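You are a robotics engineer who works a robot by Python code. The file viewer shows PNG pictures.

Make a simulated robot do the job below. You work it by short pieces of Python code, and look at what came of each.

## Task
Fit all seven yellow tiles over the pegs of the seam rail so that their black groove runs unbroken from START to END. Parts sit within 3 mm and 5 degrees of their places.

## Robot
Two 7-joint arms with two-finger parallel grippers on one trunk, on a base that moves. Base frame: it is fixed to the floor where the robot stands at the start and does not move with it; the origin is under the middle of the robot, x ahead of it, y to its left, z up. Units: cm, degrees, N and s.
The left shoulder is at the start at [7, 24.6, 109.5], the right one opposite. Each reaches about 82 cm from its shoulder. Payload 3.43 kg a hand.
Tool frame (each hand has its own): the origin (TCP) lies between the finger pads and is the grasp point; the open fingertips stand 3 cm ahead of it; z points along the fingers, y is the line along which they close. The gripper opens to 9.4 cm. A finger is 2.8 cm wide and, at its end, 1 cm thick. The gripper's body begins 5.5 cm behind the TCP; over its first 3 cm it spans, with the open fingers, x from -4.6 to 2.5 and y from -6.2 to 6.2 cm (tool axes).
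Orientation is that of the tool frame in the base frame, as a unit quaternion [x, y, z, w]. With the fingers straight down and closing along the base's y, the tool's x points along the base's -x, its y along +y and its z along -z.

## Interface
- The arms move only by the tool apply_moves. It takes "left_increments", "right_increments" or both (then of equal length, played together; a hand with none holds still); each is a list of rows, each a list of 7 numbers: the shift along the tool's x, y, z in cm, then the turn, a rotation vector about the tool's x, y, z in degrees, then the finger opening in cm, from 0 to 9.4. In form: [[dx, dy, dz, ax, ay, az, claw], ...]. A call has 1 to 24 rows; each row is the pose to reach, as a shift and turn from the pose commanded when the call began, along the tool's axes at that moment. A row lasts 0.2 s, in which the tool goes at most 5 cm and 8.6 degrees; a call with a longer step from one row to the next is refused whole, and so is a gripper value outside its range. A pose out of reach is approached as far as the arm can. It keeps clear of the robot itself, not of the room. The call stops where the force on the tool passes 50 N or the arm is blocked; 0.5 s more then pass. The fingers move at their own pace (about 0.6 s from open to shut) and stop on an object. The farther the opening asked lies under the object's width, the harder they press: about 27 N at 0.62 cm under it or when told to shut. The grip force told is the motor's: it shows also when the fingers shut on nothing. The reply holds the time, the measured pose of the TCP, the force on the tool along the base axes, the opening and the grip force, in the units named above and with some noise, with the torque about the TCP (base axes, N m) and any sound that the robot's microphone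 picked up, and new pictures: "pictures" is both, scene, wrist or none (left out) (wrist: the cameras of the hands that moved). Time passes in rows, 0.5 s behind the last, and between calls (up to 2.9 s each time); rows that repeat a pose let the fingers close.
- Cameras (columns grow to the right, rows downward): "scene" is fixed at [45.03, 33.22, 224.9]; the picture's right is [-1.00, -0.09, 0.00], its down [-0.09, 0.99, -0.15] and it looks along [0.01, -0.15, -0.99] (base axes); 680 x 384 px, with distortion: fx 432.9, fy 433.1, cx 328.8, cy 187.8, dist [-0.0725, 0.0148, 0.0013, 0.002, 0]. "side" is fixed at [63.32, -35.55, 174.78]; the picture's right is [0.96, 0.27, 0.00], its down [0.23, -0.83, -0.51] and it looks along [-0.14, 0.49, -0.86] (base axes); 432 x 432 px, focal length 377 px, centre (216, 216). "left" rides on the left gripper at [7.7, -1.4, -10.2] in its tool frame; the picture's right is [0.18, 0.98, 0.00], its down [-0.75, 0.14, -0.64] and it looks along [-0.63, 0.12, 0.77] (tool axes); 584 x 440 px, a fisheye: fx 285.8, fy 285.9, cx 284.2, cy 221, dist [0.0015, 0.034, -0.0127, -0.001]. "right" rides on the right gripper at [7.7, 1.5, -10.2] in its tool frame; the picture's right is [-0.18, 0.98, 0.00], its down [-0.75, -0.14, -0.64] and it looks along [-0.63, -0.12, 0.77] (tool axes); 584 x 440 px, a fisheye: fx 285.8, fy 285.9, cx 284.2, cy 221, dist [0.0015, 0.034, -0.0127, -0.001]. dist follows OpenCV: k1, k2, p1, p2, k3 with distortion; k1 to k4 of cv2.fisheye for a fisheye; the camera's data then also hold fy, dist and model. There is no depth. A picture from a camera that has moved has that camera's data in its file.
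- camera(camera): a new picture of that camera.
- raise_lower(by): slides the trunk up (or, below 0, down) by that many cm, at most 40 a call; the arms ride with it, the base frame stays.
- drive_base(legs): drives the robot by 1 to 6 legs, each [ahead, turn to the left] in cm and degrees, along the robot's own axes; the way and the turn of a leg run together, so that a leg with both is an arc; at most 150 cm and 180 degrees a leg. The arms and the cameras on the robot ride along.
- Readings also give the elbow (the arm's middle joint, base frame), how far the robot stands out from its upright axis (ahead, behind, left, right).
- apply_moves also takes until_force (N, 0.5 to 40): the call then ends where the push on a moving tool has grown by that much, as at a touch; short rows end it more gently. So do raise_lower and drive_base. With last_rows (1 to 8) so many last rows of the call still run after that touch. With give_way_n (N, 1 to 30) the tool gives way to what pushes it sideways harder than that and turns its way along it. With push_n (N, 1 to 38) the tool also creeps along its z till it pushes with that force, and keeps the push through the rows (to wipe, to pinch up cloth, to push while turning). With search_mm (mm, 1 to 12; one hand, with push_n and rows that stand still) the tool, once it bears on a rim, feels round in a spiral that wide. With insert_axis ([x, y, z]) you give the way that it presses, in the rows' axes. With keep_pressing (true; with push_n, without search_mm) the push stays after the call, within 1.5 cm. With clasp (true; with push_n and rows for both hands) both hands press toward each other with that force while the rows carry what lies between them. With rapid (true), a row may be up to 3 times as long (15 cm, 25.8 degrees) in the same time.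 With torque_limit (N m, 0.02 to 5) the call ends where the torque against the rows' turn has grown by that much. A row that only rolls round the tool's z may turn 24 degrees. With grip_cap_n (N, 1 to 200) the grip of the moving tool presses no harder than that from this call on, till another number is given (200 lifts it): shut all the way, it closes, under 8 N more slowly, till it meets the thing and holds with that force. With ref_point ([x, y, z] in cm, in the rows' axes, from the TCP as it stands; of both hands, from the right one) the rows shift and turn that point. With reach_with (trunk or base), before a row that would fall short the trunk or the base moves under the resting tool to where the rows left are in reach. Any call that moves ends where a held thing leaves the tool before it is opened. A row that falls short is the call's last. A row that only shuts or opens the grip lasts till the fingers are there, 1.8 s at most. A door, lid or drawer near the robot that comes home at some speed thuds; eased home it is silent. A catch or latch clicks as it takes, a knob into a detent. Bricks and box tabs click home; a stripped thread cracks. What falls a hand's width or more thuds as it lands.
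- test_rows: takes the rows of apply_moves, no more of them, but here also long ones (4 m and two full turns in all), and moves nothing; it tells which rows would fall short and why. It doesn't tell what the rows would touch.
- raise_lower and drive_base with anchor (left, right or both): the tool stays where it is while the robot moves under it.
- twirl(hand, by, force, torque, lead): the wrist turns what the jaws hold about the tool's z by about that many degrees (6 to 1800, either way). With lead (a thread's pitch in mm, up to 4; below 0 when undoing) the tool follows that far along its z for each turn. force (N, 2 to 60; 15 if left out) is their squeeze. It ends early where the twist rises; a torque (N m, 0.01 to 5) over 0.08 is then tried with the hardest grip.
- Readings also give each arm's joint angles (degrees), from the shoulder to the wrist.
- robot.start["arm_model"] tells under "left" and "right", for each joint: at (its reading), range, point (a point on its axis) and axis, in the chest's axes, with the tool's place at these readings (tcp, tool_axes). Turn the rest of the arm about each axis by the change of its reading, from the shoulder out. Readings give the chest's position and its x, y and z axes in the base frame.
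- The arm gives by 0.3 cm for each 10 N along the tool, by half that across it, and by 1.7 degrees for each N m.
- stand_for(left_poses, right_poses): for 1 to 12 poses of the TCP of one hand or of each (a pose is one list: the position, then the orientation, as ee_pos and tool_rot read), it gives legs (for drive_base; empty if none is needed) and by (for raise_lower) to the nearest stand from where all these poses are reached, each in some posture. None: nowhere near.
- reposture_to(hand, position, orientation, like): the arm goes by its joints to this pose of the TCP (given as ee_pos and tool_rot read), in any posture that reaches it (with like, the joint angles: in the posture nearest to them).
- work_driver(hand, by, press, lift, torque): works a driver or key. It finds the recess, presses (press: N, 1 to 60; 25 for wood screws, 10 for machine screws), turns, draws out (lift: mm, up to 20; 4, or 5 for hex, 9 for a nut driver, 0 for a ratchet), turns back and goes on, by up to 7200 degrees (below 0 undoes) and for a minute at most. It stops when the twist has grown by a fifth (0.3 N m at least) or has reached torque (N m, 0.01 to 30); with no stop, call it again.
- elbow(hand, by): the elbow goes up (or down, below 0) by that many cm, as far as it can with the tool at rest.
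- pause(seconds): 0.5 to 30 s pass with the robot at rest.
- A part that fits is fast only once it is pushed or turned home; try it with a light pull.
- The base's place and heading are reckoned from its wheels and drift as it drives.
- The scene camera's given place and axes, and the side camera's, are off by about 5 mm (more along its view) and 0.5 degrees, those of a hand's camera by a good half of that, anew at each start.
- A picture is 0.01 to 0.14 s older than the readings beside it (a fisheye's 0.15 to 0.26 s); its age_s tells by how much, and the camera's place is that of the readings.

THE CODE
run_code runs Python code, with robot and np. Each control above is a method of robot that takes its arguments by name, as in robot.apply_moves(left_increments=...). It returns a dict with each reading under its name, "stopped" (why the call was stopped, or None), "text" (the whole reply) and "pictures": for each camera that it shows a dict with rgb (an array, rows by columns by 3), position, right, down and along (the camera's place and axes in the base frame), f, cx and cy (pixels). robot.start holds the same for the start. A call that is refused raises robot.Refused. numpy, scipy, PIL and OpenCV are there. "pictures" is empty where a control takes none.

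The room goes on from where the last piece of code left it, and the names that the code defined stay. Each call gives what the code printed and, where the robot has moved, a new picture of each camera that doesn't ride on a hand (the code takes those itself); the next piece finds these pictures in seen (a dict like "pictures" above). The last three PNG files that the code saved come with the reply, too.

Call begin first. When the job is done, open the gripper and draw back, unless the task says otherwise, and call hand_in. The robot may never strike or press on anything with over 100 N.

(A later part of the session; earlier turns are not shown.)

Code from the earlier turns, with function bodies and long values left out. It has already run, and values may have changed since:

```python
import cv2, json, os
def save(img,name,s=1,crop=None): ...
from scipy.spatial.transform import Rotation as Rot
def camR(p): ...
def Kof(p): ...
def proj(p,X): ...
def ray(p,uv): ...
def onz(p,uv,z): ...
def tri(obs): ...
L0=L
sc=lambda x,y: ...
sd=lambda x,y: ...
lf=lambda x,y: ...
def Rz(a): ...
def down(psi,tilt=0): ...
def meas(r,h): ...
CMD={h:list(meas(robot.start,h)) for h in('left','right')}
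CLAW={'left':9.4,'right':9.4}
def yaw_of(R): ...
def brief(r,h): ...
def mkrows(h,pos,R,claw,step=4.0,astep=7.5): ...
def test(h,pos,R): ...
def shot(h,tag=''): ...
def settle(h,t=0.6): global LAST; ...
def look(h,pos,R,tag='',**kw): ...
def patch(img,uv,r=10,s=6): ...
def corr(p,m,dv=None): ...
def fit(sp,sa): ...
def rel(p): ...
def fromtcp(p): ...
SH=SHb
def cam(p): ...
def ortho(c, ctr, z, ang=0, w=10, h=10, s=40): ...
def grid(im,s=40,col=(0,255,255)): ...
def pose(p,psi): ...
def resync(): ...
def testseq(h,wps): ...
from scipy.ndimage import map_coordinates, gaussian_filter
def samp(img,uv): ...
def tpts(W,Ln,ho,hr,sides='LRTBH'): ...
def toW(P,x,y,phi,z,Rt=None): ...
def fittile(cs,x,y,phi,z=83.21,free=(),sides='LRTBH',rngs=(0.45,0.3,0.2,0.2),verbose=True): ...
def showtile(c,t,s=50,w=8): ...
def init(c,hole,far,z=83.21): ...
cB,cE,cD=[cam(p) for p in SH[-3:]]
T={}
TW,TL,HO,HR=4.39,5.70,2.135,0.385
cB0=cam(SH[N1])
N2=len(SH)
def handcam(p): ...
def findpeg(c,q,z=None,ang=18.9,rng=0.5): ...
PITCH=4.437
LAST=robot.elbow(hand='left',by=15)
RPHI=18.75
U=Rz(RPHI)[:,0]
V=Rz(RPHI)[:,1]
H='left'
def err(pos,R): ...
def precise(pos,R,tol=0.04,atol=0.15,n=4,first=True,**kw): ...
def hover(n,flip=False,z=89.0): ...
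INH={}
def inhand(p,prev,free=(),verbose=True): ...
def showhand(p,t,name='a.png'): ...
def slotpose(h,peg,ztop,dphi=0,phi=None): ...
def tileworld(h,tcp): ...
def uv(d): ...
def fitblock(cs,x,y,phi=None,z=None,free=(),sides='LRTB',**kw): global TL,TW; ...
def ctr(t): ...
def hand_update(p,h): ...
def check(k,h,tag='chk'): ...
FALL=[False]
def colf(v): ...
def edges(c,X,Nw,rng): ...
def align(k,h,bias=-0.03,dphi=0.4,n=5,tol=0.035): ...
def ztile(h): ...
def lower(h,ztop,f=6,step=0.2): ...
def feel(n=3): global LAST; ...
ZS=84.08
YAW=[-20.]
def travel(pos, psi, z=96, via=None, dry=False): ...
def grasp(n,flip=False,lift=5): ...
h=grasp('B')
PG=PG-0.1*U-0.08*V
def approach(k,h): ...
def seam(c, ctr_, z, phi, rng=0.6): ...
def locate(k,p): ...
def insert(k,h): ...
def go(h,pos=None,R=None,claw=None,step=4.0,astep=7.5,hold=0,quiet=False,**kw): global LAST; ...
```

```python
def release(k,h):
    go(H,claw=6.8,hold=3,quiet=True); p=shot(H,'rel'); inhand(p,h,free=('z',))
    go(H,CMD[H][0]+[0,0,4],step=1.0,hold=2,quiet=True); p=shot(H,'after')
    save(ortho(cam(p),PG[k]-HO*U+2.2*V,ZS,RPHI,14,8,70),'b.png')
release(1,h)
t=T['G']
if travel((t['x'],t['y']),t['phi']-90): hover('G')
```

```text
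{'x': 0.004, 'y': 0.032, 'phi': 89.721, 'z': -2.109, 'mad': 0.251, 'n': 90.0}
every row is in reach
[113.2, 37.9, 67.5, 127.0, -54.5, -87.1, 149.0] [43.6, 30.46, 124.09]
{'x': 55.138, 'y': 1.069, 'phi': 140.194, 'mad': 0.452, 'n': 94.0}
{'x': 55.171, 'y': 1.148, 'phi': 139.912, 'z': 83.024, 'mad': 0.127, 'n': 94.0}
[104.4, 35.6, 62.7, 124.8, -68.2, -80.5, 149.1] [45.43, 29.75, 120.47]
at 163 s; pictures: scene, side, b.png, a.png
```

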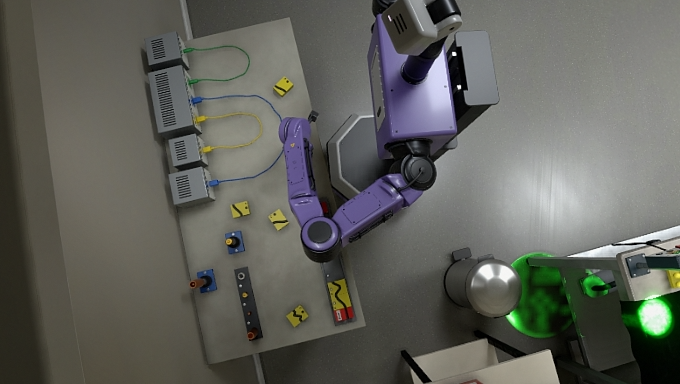

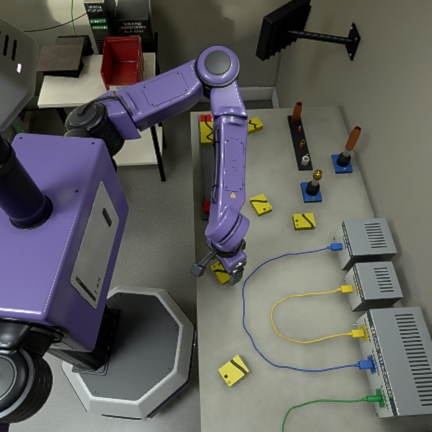

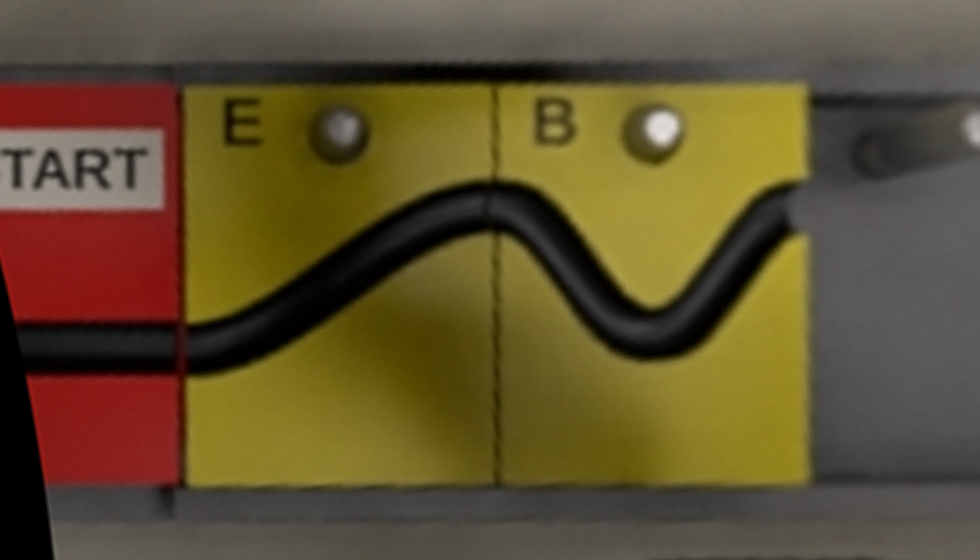

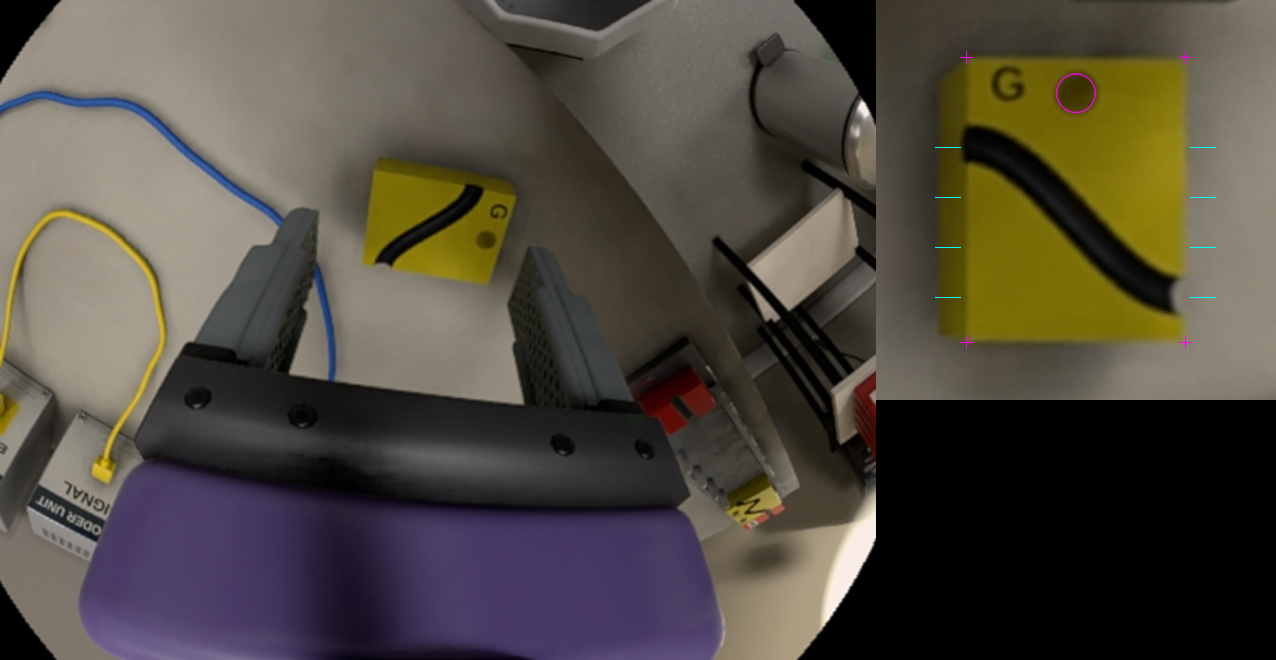

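```python
def grasp(n,flip=False,lift=5):
    t=T[n]; f=fittile([t['c']],t['x'],t['y'],t['phi'],free=('z',),rngs=(0.2,0.2),verbose=False)
    zt0=83.21+0.75*np.clip(f['z']-83.21,-.3,.3); t=fittile([t['c']],f['x'],f['y'],f['phi'],z=zt0,rngs=(0.2,0.2),verbose=False); zg=zt0+2.2
    psi=t['phi']+(90 if flip else -90); R=down(psi)
    go(H,[t['x'],t['y'],87.3],R,claw=6.9,quiet=True,step=1)
    r=go(H,[t['x'],t['y'],zg],R,step=0.5,hold=2,until_force=6,quiet=True)
    if r['stopped']: return
    precise([t['x'],t['y'],zg],R,first=False,tol=0.1,atol=0.4,n=2)
    go(H,claw=5.9,hold=1,quiet=True); go(H,claw=4.9,hold=3)
    p=shot(H,'grip'+n); zt=zt0-p['tcp'][0][2]
    h=inhand(p,dict(x=0.1,y=0,phi=-90 if flip else 90,z=zt)); print('z in hand',zt)
    r=go(H,CMD[H][0]+[0,0,1.5],step=0.4,hold=1,until_force=5,quiet=True)
    if r['stopped']: return
    go(H,CMD[H][0]+[0,0,lift-1.5],step=2,hold=2)
    p=shot(H,'lift'+n); h['z0']=zt; h=hand_update(p,h); print('hand',h['hole'],h['phi'],'zfit',h['zf']); inhand(p,h,free=('z','rx','ry')); INH[n]=h; showhand(p,h,'c.png'); return h
def approach(k,h,**kw):
    q,R=slotpose(h,PG[k],86.9,0.4)
    if not travel(q-3.2*V,RPHI-h['phi'],z=95,**kw): return
    go(H,q-3.2*V,R,step=2,hold=3,quiet=True)
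    p=shot(H,'off'); h.update(hand_update(p,h)); print('hand',h['hole'],h['phi'],h['zf'])
    c=cam(p); FALL[0]=True; s0=PG[k-1]-HO*U; b=fittile([c],s0[0],s0[1],RPHI,z=ZS,free=('z',),sides='RTB'); FALL[0]=False
    pq=ctr(b)+(HO+0.03)*U-PITCH*V+[0,0,0.3]; print('offset view: peg from tile',uv(pq-PG[k]))
    save(grid(ortho(c,pq,pq[2],RPHI,12,6,70),70),'b.png')
    q,R=slotpose(h,pq,86.8,0.4); go(H,q,R,step=1.5,hold=3,quiet=True)
    align(k,h,bias=-0.04); print(LAST['left_joint angles'],LAST['left_elbow'])
h=grasp('G')
if h and 5.3<LAST['left_width']<5.8: approach(2,h)
```

```text
precise n 1 err [-0.09 -0.13 -0.11] [-0.3   0.11  0.15] F [-0.8, -0.2, 0.5]
left t 169.3 pos [55.26  1.24 85.37] yaw 49.8 z-axis [ 0.    0.01 -1.  ] F [0.3, 0.5, 0.8] T [0.01, -0.01, 0.0] w 5.53 g 26.8 stop None
{'x': 0.145, 'y': 0.118, 'phi': 89.06, 'mad': 0.602, 'n': 93.0}
z in hand -2.2994977263698217
left t 171.6 pos [55.34  1.27 90.22] yaw 49.6 z-axis [-0.  0. -1.] F [0.5, 0.2, 0.3] T [0.01, -0.05, 0.02] w 5.53 g 27.4 stop None
hand [ 0.07  2.2  -2.16] 89.41573490939061 zfit -2.0134574207719274
{'x': -0.051, 'y': 0.037, 'phi': 90.002, 'z': -2.004, 'rx': 0.457, 'ry': 0.011, 'mad': 0.159, 'n': 87.0}
every row is in reach
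[118.2, 121.7, 66.2, 132.4, -56.5, -124.9, -24.2] [8.87, 35.04, 108.54]
hand [ 0.08  2.22 -2.16] 89.83715341313687 -2.020775383283692
{'x': 39.057, 'y': 43.623, 'phi': 18.78, 'z': 84.164, 'mad': 0.053, 'n': 48.0}
offset view: peg from tile [0.07 0.08 0.09]
t 180.0 hole-peg (u,v,z) [ 0.18 -0.02  2.38] dphi 0.62 (to ref 0.40) peg-nom [0.04 0.17] mad 0.07 n 54 tilt [-0.16  0.03] F [-0.7  0.1  0.6]
t 180.9 hole-peg (u,v,z) [0.01 0.09 2.36] dphi 0.62 (to ref 0.35) peg-nom [0.04 0.01] mad 0.07 n 54 tilt [-0.16  0.03] F [-0.5  0.3  0.2]
t 181.8 hole-peg (u,v,z) [-0.01 -0.01  2.32] dphi 0.62 (to ref 0.38) peg-nom [0.05 0.12] mad 0.07 n 54 tilt [-0.16  0.03] F [ 0.6 -0.7 -0.1]
[121.2, 126.3, 56.0, 126.6, -70.3, -116.0, -37.1] [7.33, 33.39, 106.4]
at 182 s; pictures: scene, side, c.png, b.png, a.png
```

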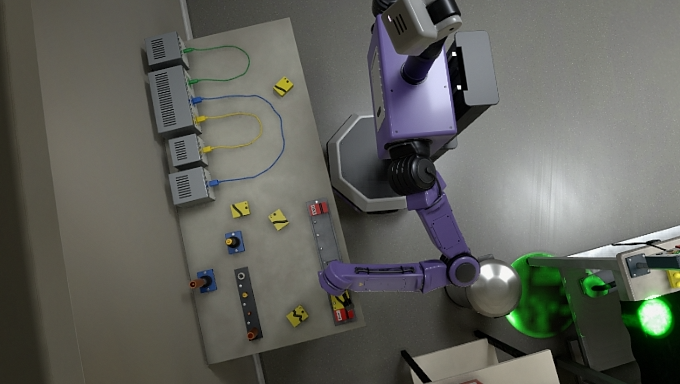

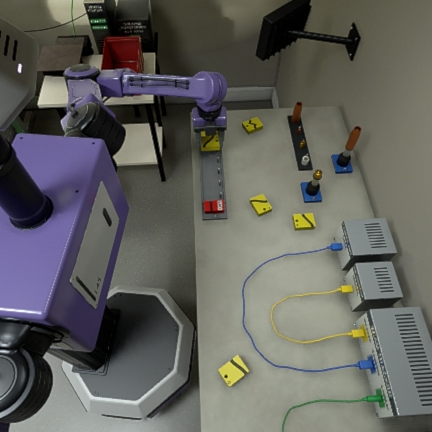

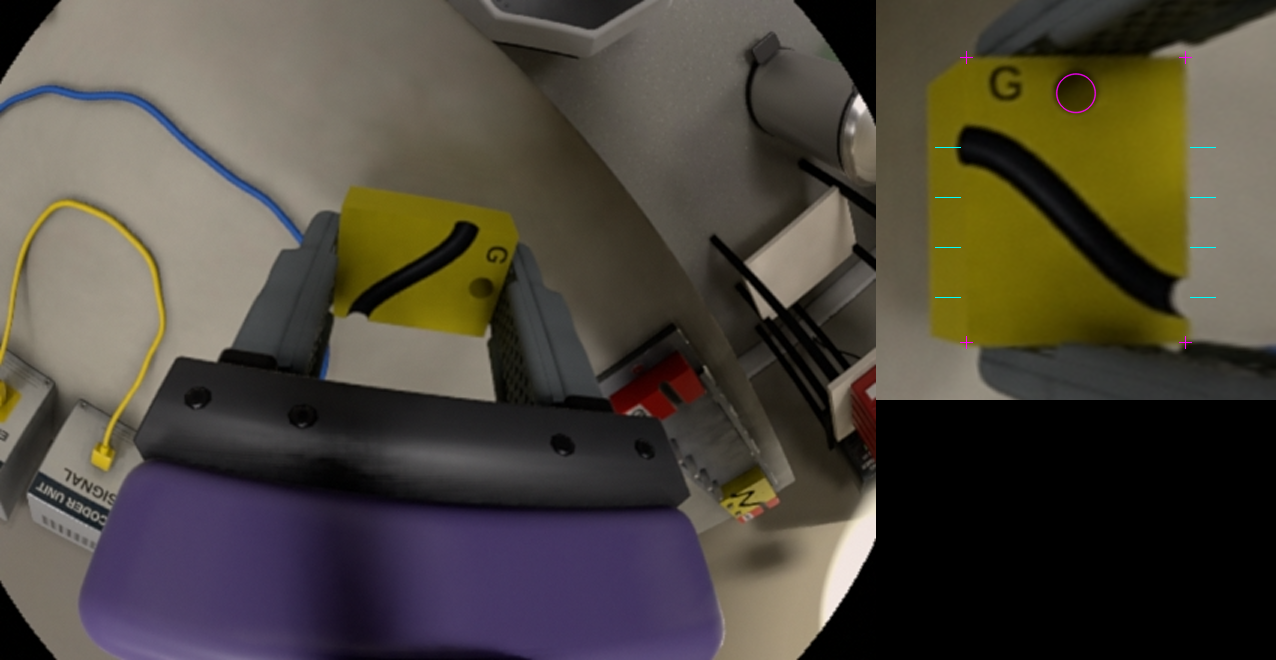

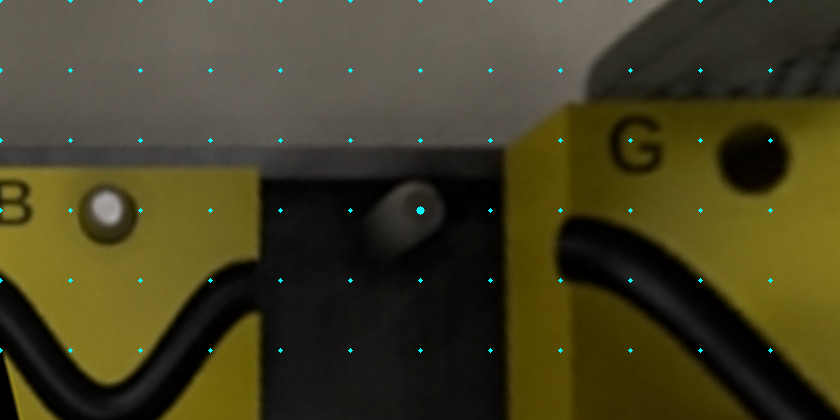

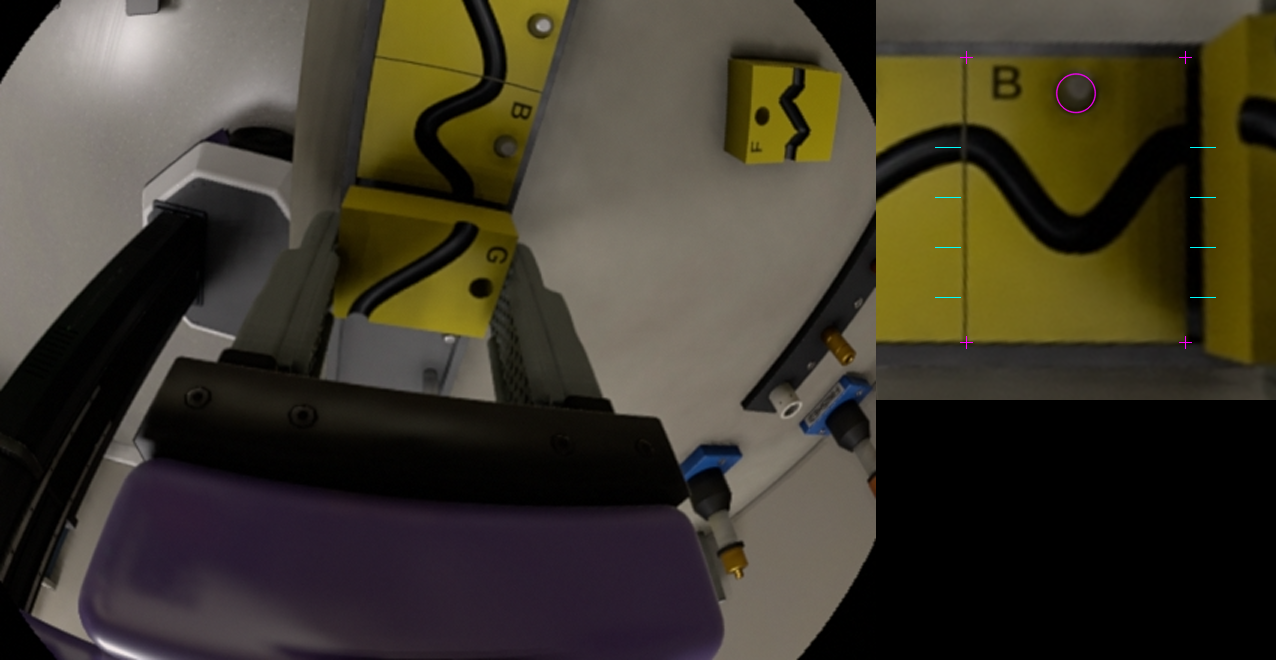

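```python
def hand_update(p,h):
    f=inhand(p,h,free=('z',),verbose=False); f=inhand(p,f,free=('z',),verbose=False); f['z0']=h['z0']; f['zf']=f['z']; return f
h=hand_update(SH[-1],h); print(h['hole'],h['phi'],h['mad'])
align(2,h,bias=-0.04); insert(2,h)
```

```text
[-0.01  2.18 -2.02] 90.06439682729871 0.1439442125763272
t 181.8 hole-peg (u,v,z) [-0.05  0.08  2.46] dphi 0.85 (to ref 0.59) peg-nom [0.05 0.13] mad 0.06 n 54 tilt [-0.16  0.03] F [ 0.6 -0.7 -0.1]
t 182.7 hole-peg (u,v,z) [-0.05  0.06  2.52] dphi 0.37 (to ref 0.17) peg-nom [ 0.05 -0.02] mad 0.06 n 54 tilt [-0.07  0.09] F [ 0.1 -0.7  0.2]
t 183.6 hole-peg (u,v,z) [ 0.03 -0.06  2.55] dphi 0.37 (to ref 0.19) peg-nom [0.05 0.04] mad 0.07 n 54 tilt [-0.07  0.09] F [-0.1 -0.6 -0.6]
ztop 85.50 F [ 2.5  0.6 -0.1] T [0.05, -0.07, 0.03] None
ztop 84.90 F [ 1.7  0.3 -0.4] T [-0.01, 0.0, 0.0] None
!! stopped: stopped in row 9 (left hand): the force on the tool changed by as much as was asked; the commanded pose now li
ztop 84.24 F [0.  0.9 0.7] T [0.03, -0.03, 0.03] stopped in row 9 (left hand): the force on the tool changed by as much as was asked; the commanded pose now lies on the row's line, as far along as the tool got
ztop 84.23 F [-0.33  0.29  0.45] T [-0.03 -0.02 -0.01] 
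{'x': -0.021, 'y': 0.037, 'phi': 89.936, 'z': -2.007, 'mad': 0.131, 'n': 90.0}
at 191 s; pictures: scene, side, a.png
```

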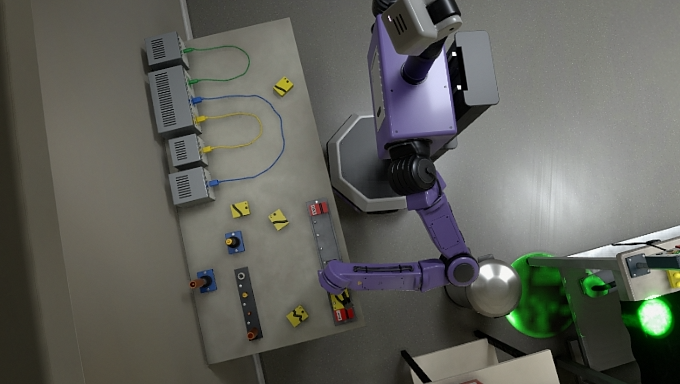

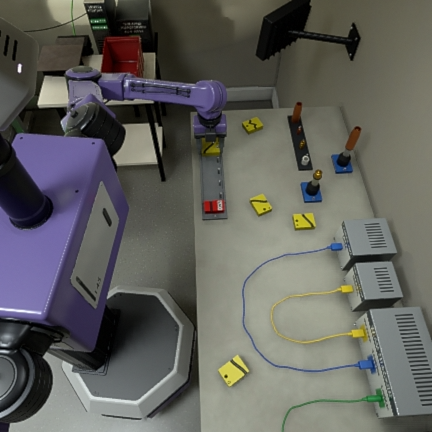

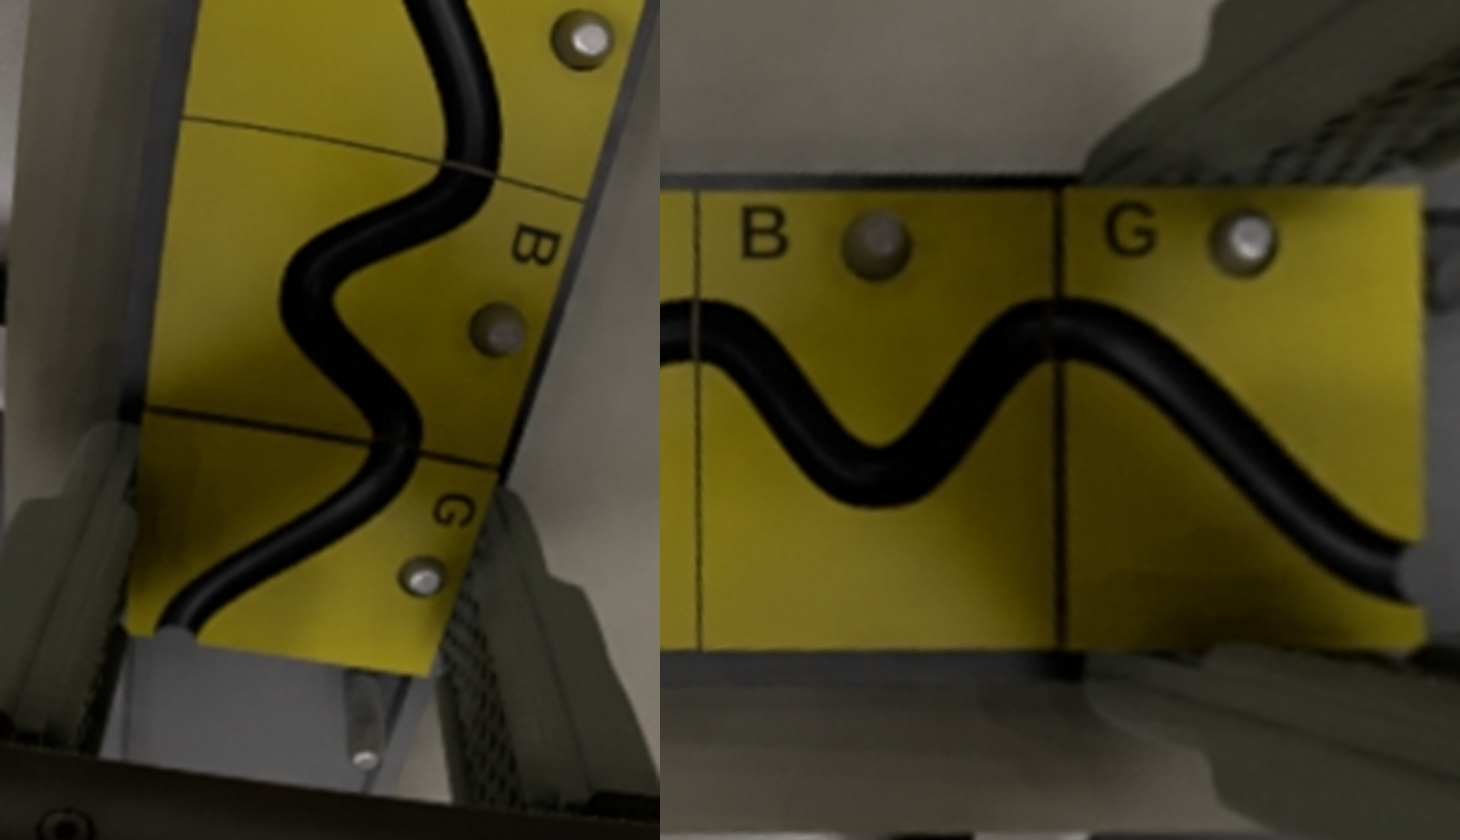

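```python
release(2,h)
print('box top corner',tri([(cB,lf(1035,578)),(cB0,lf(1162,258))]))
print('torch tip',tri([(cam(SH[N2+2]),lf(992,722)),(L0,lf(527,493))]))
t=T['A']
if travel((t['x'],t['y']),t['phi']+270,z=98,via=(56,22)):
    p=shot(H); save(p['rgb'],'a.png',2)
```

```text
{'x': -0.02, 'y': 0.132, 'phi': 89.894, 'z': -2.127, 'mad': 0.148, 'n': 90.0}
box top corner (array([82.07, 19.53, 91.26]), [array([ 0.4, -0.9]), array([0.2, 1.1])])
torch tip (array([73.53, 32.2 , 92.49]), [array([-2.3, -0.1]), array([1.3, 1.3])])
left hand would fall short: row 4 (row 4: joint 3, 7 at its end (1 is at the shoulder); short by 8.4 cm and 0.0 degrees; another posture of the arm reaches the last pose; with reach_with the robot looks for a place from which the rows are in reach)
at 193 s; pictures: scene, side, b.png
```

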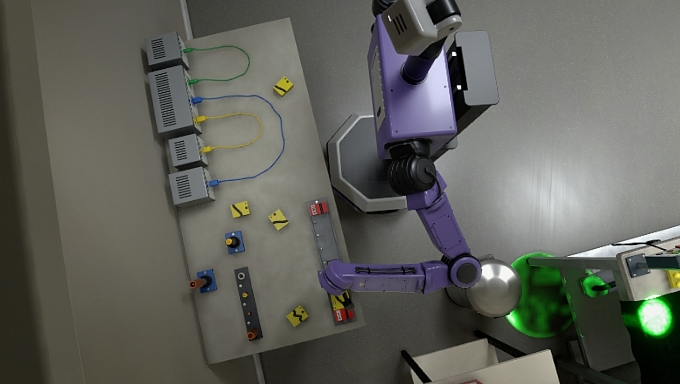

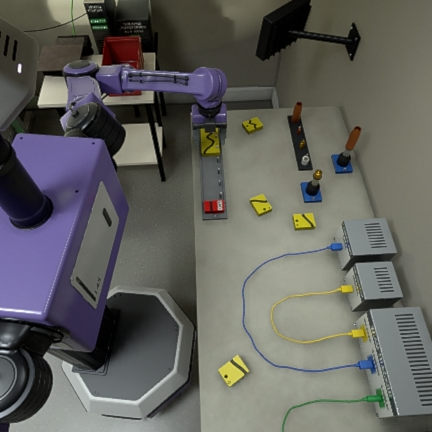

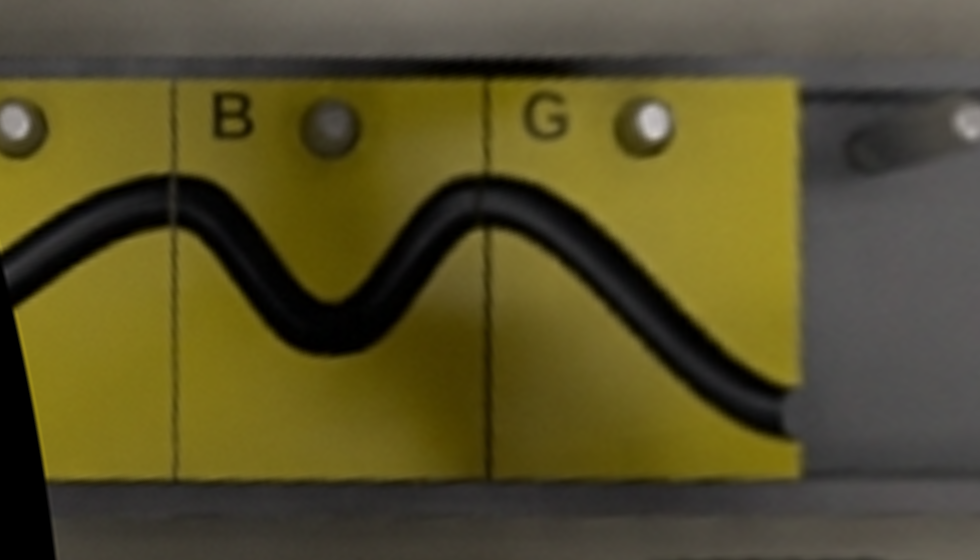

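```python
t=T['A']; ps=t['phi']+270
go(H,CMD[H][0]+[0,0,7],quiet=True)
LAST=robot.elbow(hand='left',by=15); print(LAST['left_elbow'],LAST['stopped']); CMD['left']=list(meas(LAST,'left'))
for via in [(56,22),(60,5),(55,10),(55,30)]:
    print(via); travel((t['x'],t['y']),ps,z=98,via=via,dry=True)
```

```text
[8.29, 34.21, 123.9] None
(56, 22)
left hand would fall short: row 4 (row 4: joint 3, 7 at its end (1 is at the shoulder); short by 8.0 cm and 0.0 degrees; another posture of the arm reaches the last pose; with reach_with the robot looks for a place from which the rows are in reach)
(60, 5)
left hand would fall short: row 4 (row 4: joint 3, 7 at its end (1 is at the shoulder); short by 8.0 cm and 0.0 degrees; another posture of the arm reaches the last pose; with reach_with the robot looks for a place from which the rows are in reach)
(55, 10)
left hand would fall short: row 4 (row 4: joint 3, 7 at its end (1 is at the shoulder); short by 8.0 cm and 0.0 degrees; another posture of the arm reaches the last pose; with reach_with the robot looks for a place from which the rows are in reach)
(55, 30)
left hand would fall short: row 4 (row 4: joint 3, 7 at its end (1 is at the shoulder); short by 8.0 cm and 0.0 degrees; another posture of the arm reaches the last pose; with reach_with the robot looks for a place from which the rows are in reach)
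at 196 s; pictures: scene, side
```

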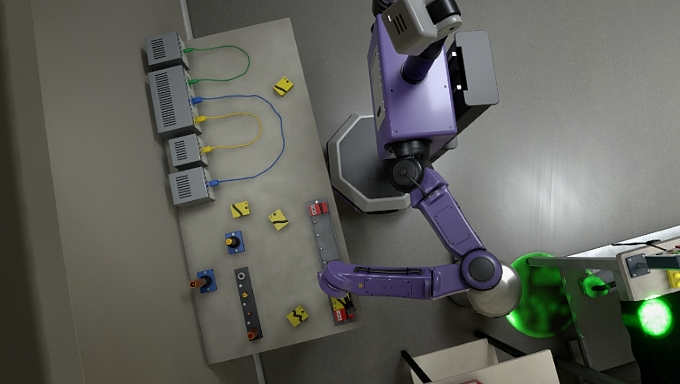

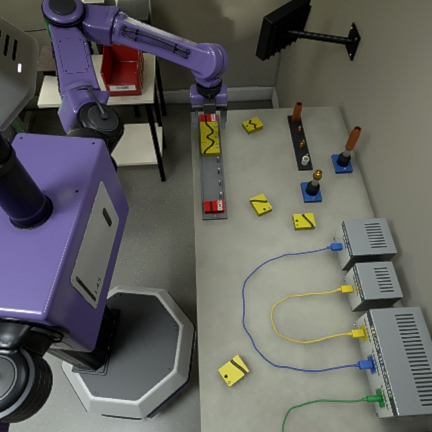

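```python
def elbow_up(by=15):
    global LAST
    LAST=robot.elbow(hand='left',by=by); print('elbow',LAST['left_elbow'],LAST['left_joint angles'],LAST['stopped']); CMD['left']=[meas(LAST,'left')[0],down(yaw_of(meas(LAST,'left')[1]))]
if travel((66,14),60,z=98):
    elbow_up(20)
    travel((t['x'],t['y']),ps,z=98,dry=True)
    print(testseq(H,[([t['x'],t['y'],z],down(ps)) for z in (98,94,90,87,85.3)]))
```

```text
every row is in reach
[76.7, 49.9, 108.0, 106.1, -53.1, -124.0, 147.4] [40.26, 34.71, 111.82]
elbow [40.12, 30.03, 131.54] [133.9, 35.8, 37.9, 106.2, -39.3, -73.3, 116.7] None
every row is in reach
every row is in reach
at 204 s; pictures: scene, side
```

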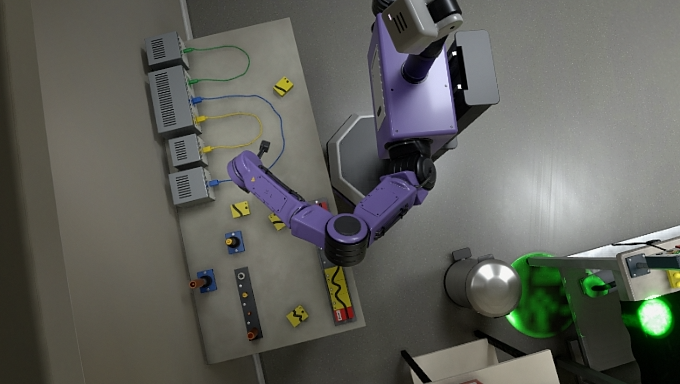

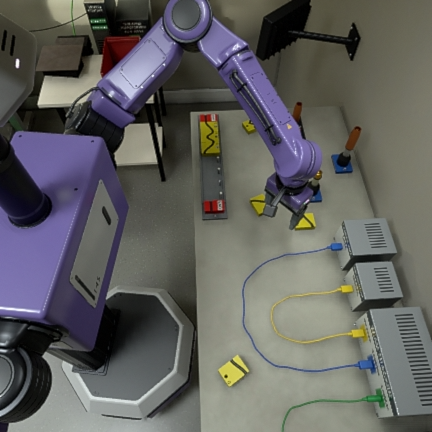

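```python
if travel((t['x'],t['y']),ps,z=98):
    r=go(H,[t['x'],t['y'],90],down(ps),claw=7.4,step=1,until_force=6)
    if not r['stopped']: hover('A')
```

```text
every row is in reach
[129.8, 28.5, 28.7, 84.1, -25.6, -73.1, 144.2] [42.77, 27.39, 130.69]
left t 210.9 pos [73.01 21.92 90.  ] yaw 109.4 z-axis [ 0. -0. -1.] F [-0.1, 0.8, -0.4] T [0.02, 0.0, 0.0] w 7.39 g 0.1 stop None
{'x': 72.965, 'y': 21.827, 'phi': -160.344, 'mad': 0.249, 'n': 94.0}
{'x': 72.947, 'y': 21.863, 'phi': -160.261, 'z': 83.121, 'mad': 0.092, 'n': 94.0}
[119.6, 26.4, 27.0, 82.1, -31.4, -61.5, 141.1] [45.69, 26.94, 126.72]
at 212 s; pictures: scene, side, a.png
```

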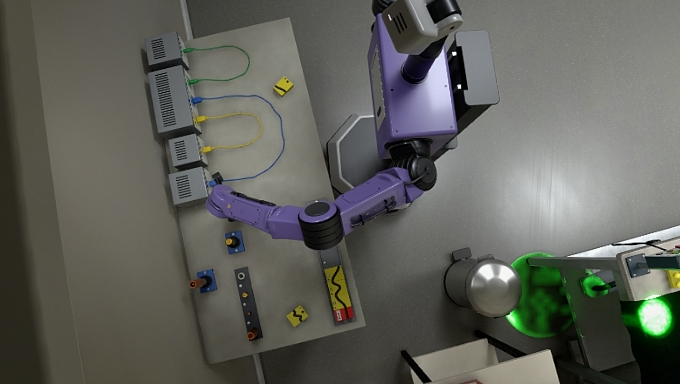

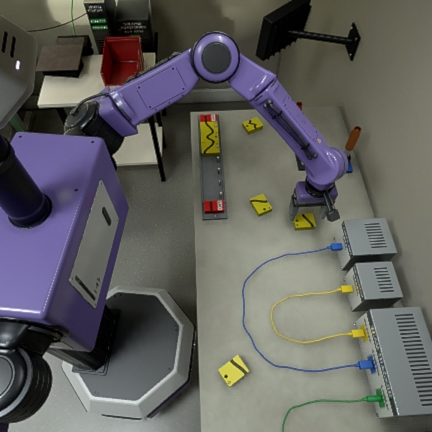

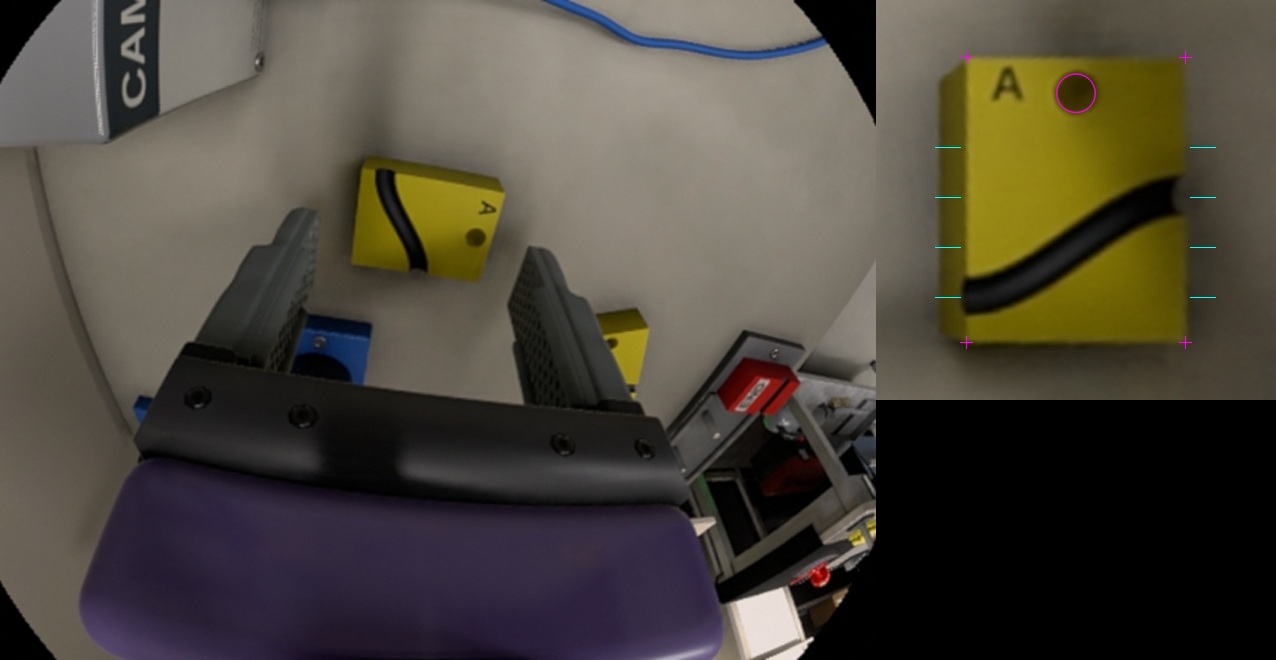

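```python
h=grasp('A')
if h and 5.3<LAST['left_width']<5.8:
    go(H,CMD[H][0]+[0,0,7],quiet=True); go(H,[64,19,97],down(80),quiet=True); YAW[0]=80
    approach(3,h)
```

```text
precise n 1 err [ 0.12  0.06 -0.11] [-0.03  0.16 -0.32] F [0.1, 1.1, 0.6]
left t 217.5 pos [72.85 21.78 85.43] yaw 110.0 z-axis [ 0. -0. -1.] F [0.3, -0.9, -0.5] T [-0.01, -0.02, 0.01] w 5.58 g 26.3 stop None
{'x': 0.087, 'y': 0.031, 'phi': 90.074, 'mad': 0.45, 'n': 91.0}
z in hand -2.286637398693003
left t 219.9 pos [72.89 21.73 90.36] yaw 110.0 z-axis [ 0. -0. -1.] F [-0.4, -0.6, 0.2] T [0.0, 0.02, 0.01] w 5.55 g 26.2 stop None
hand [ 0.04  2.18 -2.19] 89.78117096909557 zfit -2.1897151763976423
{'x': 0.014, 'y': 0.045, 'phi': 89.557, 'z': -2.159, 'rx': 0.486, 'ry': 0.649, 'mad': 0.167, 'n': 83.0}
every row is in reach
[138.6, 125.7, 49.0, 137.8, -51.5, -141.7, -7.0] [11.01, 34.1, 103.24]
hand [ 0.05  2.17 -2.16] 89.74543530851665 -2.160735694430826
{'x': 40.483, 'y': 39.42, 'phi': 19.088, 'z': 84.065, 'mad': 0.059, 'n': 48.0}
offset view: peg from tile [ 0.07  0.08 -0.  ]
t 231.2 hole-peg (u,v,z) [-0.13 -0.09  2.43] dphi 0.47 (to ref 0.21) peg-nom [-0.08  0.1 ] mad 0.06 n 54 tilt [ 0.11 -0.35] F [-0.3  0.4 -0.9]
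t 232.1 hole-peg (u,v,z) [0.05 0.05 2.34] dphi 0.47 (to ref 0.13) peg-nom [0.09 0.13] mad 0.18 n 54 tilt [ 0.11 -0.35] F [ 0.7  0.2 -0.5]
t 233.0 hole-peg (u,v,z) [ 0.05 -0.05  2.37] dphi 0.47 (to ref 0.15) peg-nom [0.08 0.11] mad 0.08 n 54 tilt [0.19 0.13] F [ 0.3 -0.1  0. ]
t 233.9 hole-peg (u,v,z) [-0.03 -0.03  2.46] dphi 0.47 (to ref 0.13) peg-nom [-0.02  0.09] mad 0.06 n 54 tilt [0.19 0.13] F [-0.3 -1.1 -0.4]
[137.1, 132.8, 43.3, 132.2, -70.9, -130.5, -24.8] [9.17, 31.72, 101.05]
at 234 s; pictures: scene, side, c.png, b.png, a.png
```

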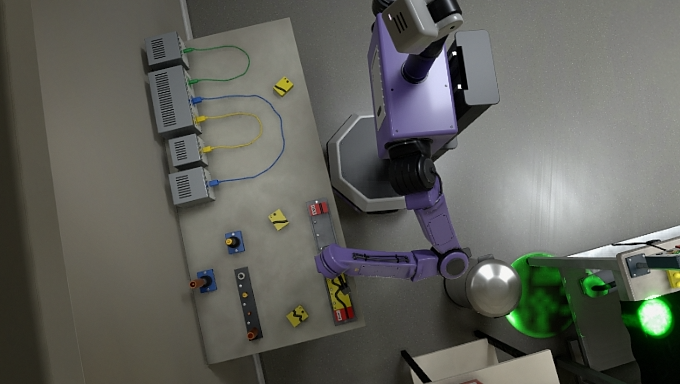

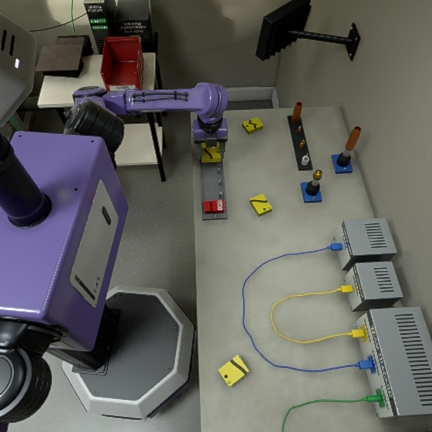

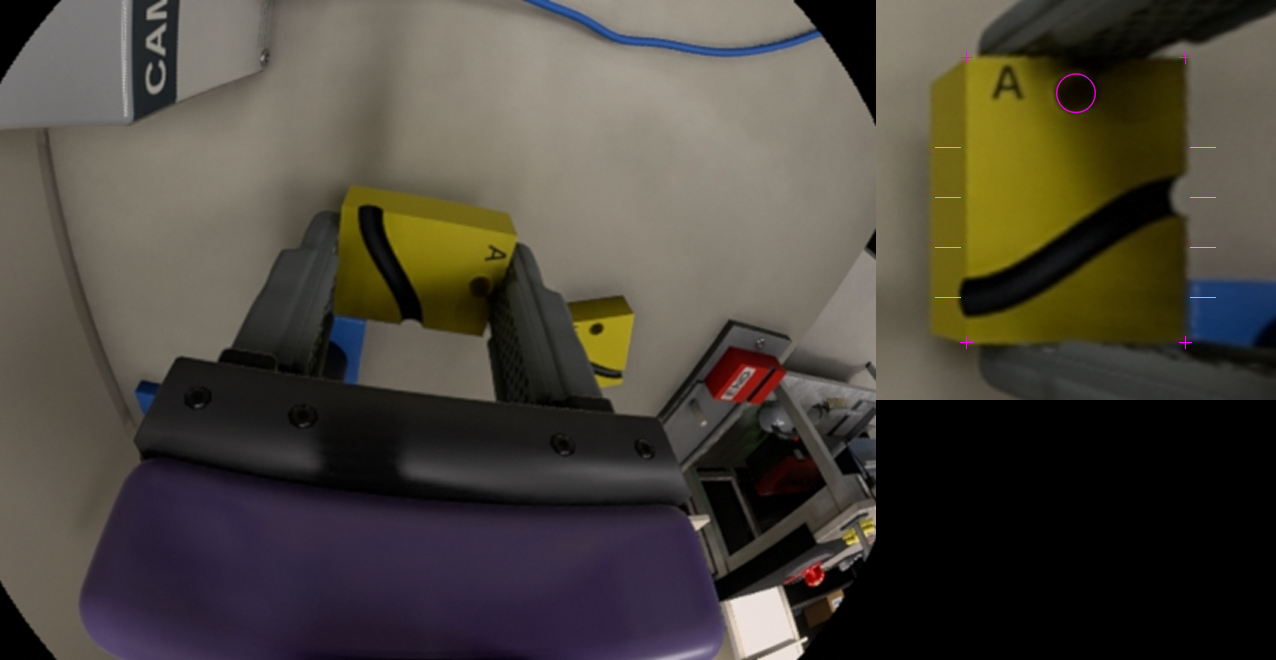

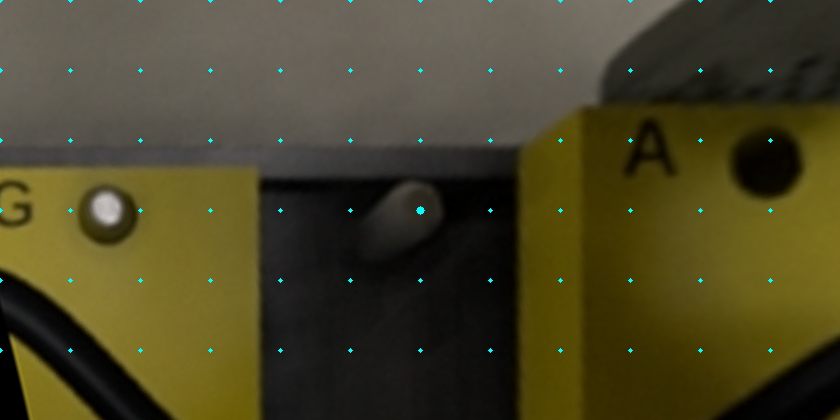

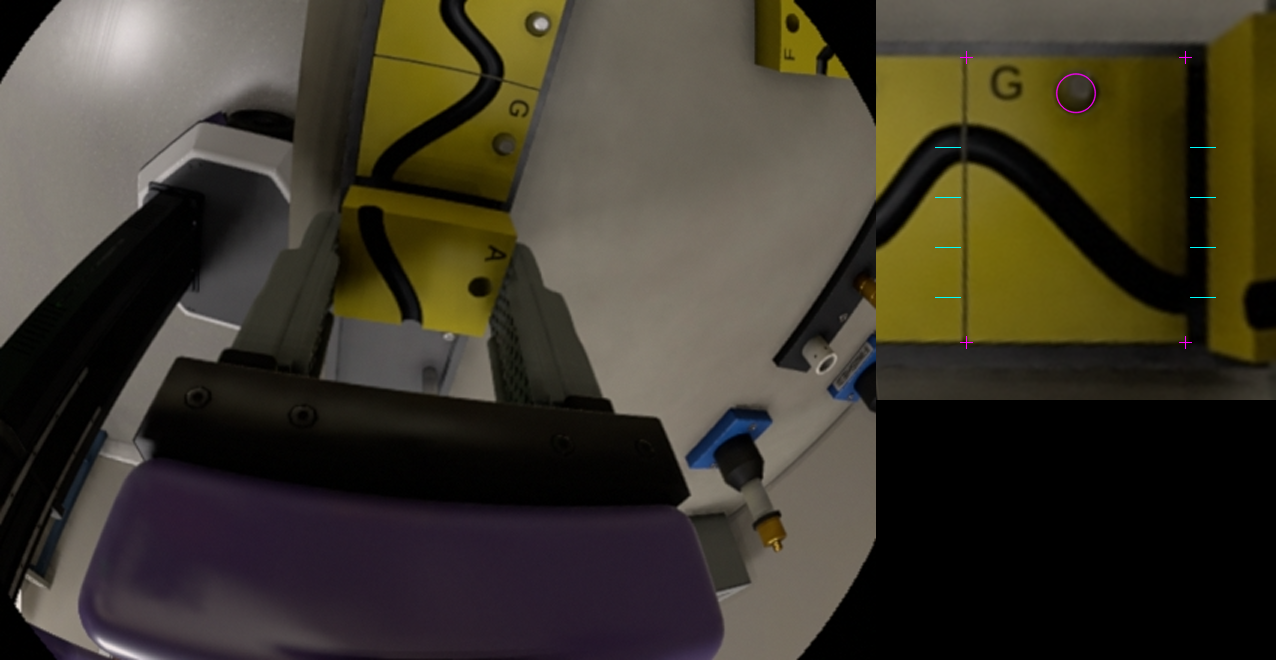

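```python
insert(3,h)
```

```text
ztop 85.66 F [2.4 0.3 0.8] T [0.05, -0.08, -0.02] None
ztop 84.67 F [ 2.6 -0.1  1.7] T [0.05, -0.08, 0.01] None
!! stopped: stopped in row 9 (left hand): the force on the tool changed by as much as was asked; the commanded pose now li
ztop 84.06 F [1.4 0.1 0.6] T [-0.04, 0.03, 0.0] stopped in row 9 (left hand): the force on the tool changed by as much as was asked; the commanded pose now lies on the row's line, as far along as the tool got
ztop 84.07 F [ 2.41 -0.13  0.68] T [-0.03 -0.02 -0.01] 
{'x': 0.071, 'y': 0.039, 'phi': 89.779, 'z': -2.186, 'mad': 0.165, 'n': 91.0}
at 241 s; pictures: scene, side, a.png
```

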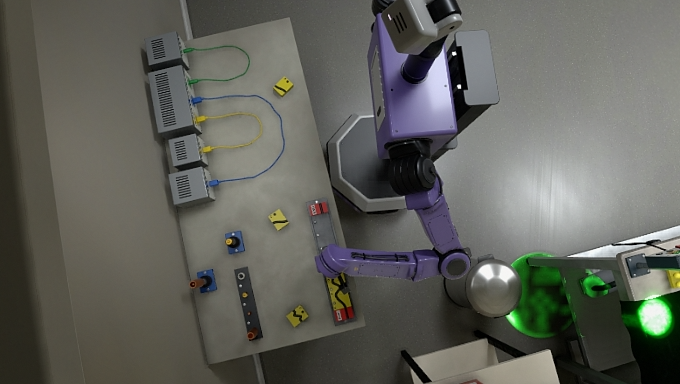

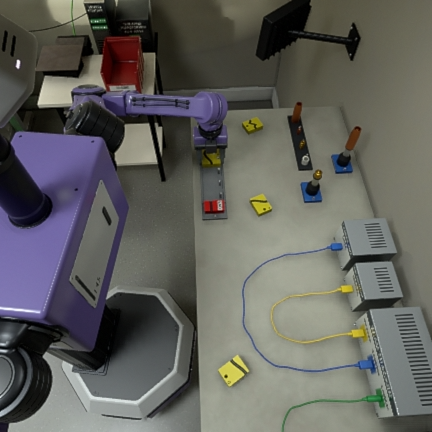

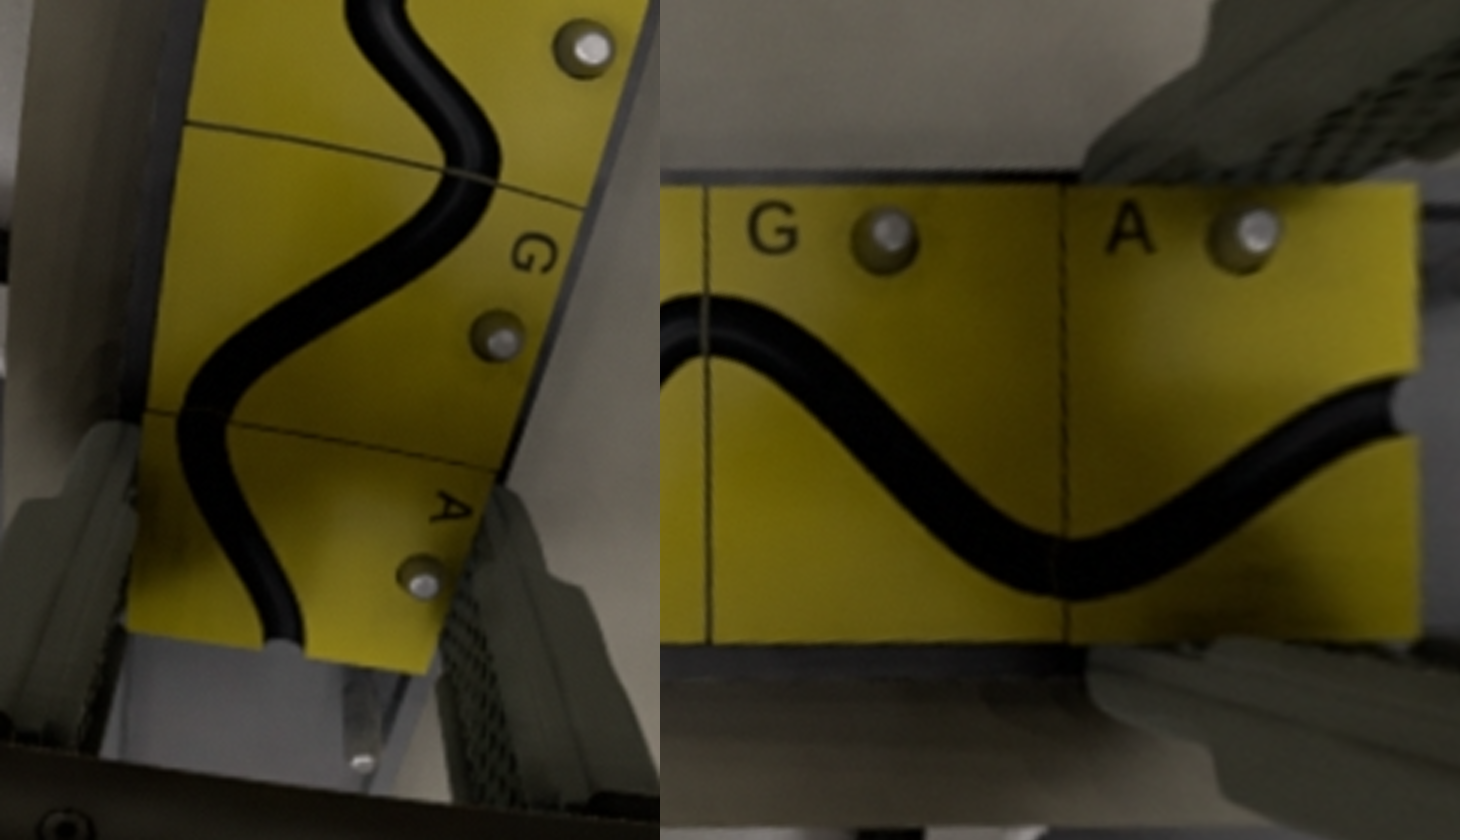

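```python
release(3,h)
go(H,CMD[H][0]+[0,0,6],quiet=True); elbow_up(20)
t=T['F']; t['x']-=0.6; t['y']-=0.15; ps=t['phi']+270
if travel((t['x'],t['y']),ps,z=96,via=(48,42)): hover('F')
```

```text
{'x': -0.003, 'y': 0.156, 'phi': 89.731, 'z': -2.144, 'mad': 0.178, 'n': 91.0}
elbow [10.08, 34.93, 126.71] [46.3, 124.0, 120.1, 134.6, -56.0, -80.9, -42.8] None
left hand would fall short: row 3, 4 (row 3: joint 1, 7 at its end (1 is at the shoulder); short by 1.4 cm and 29.0 degrees; another posture of the arm reaches the last pose; with reach_with the robot looks for a place from which the rows are in reach)
at 247 s; pictures: scene, side, b.png
```

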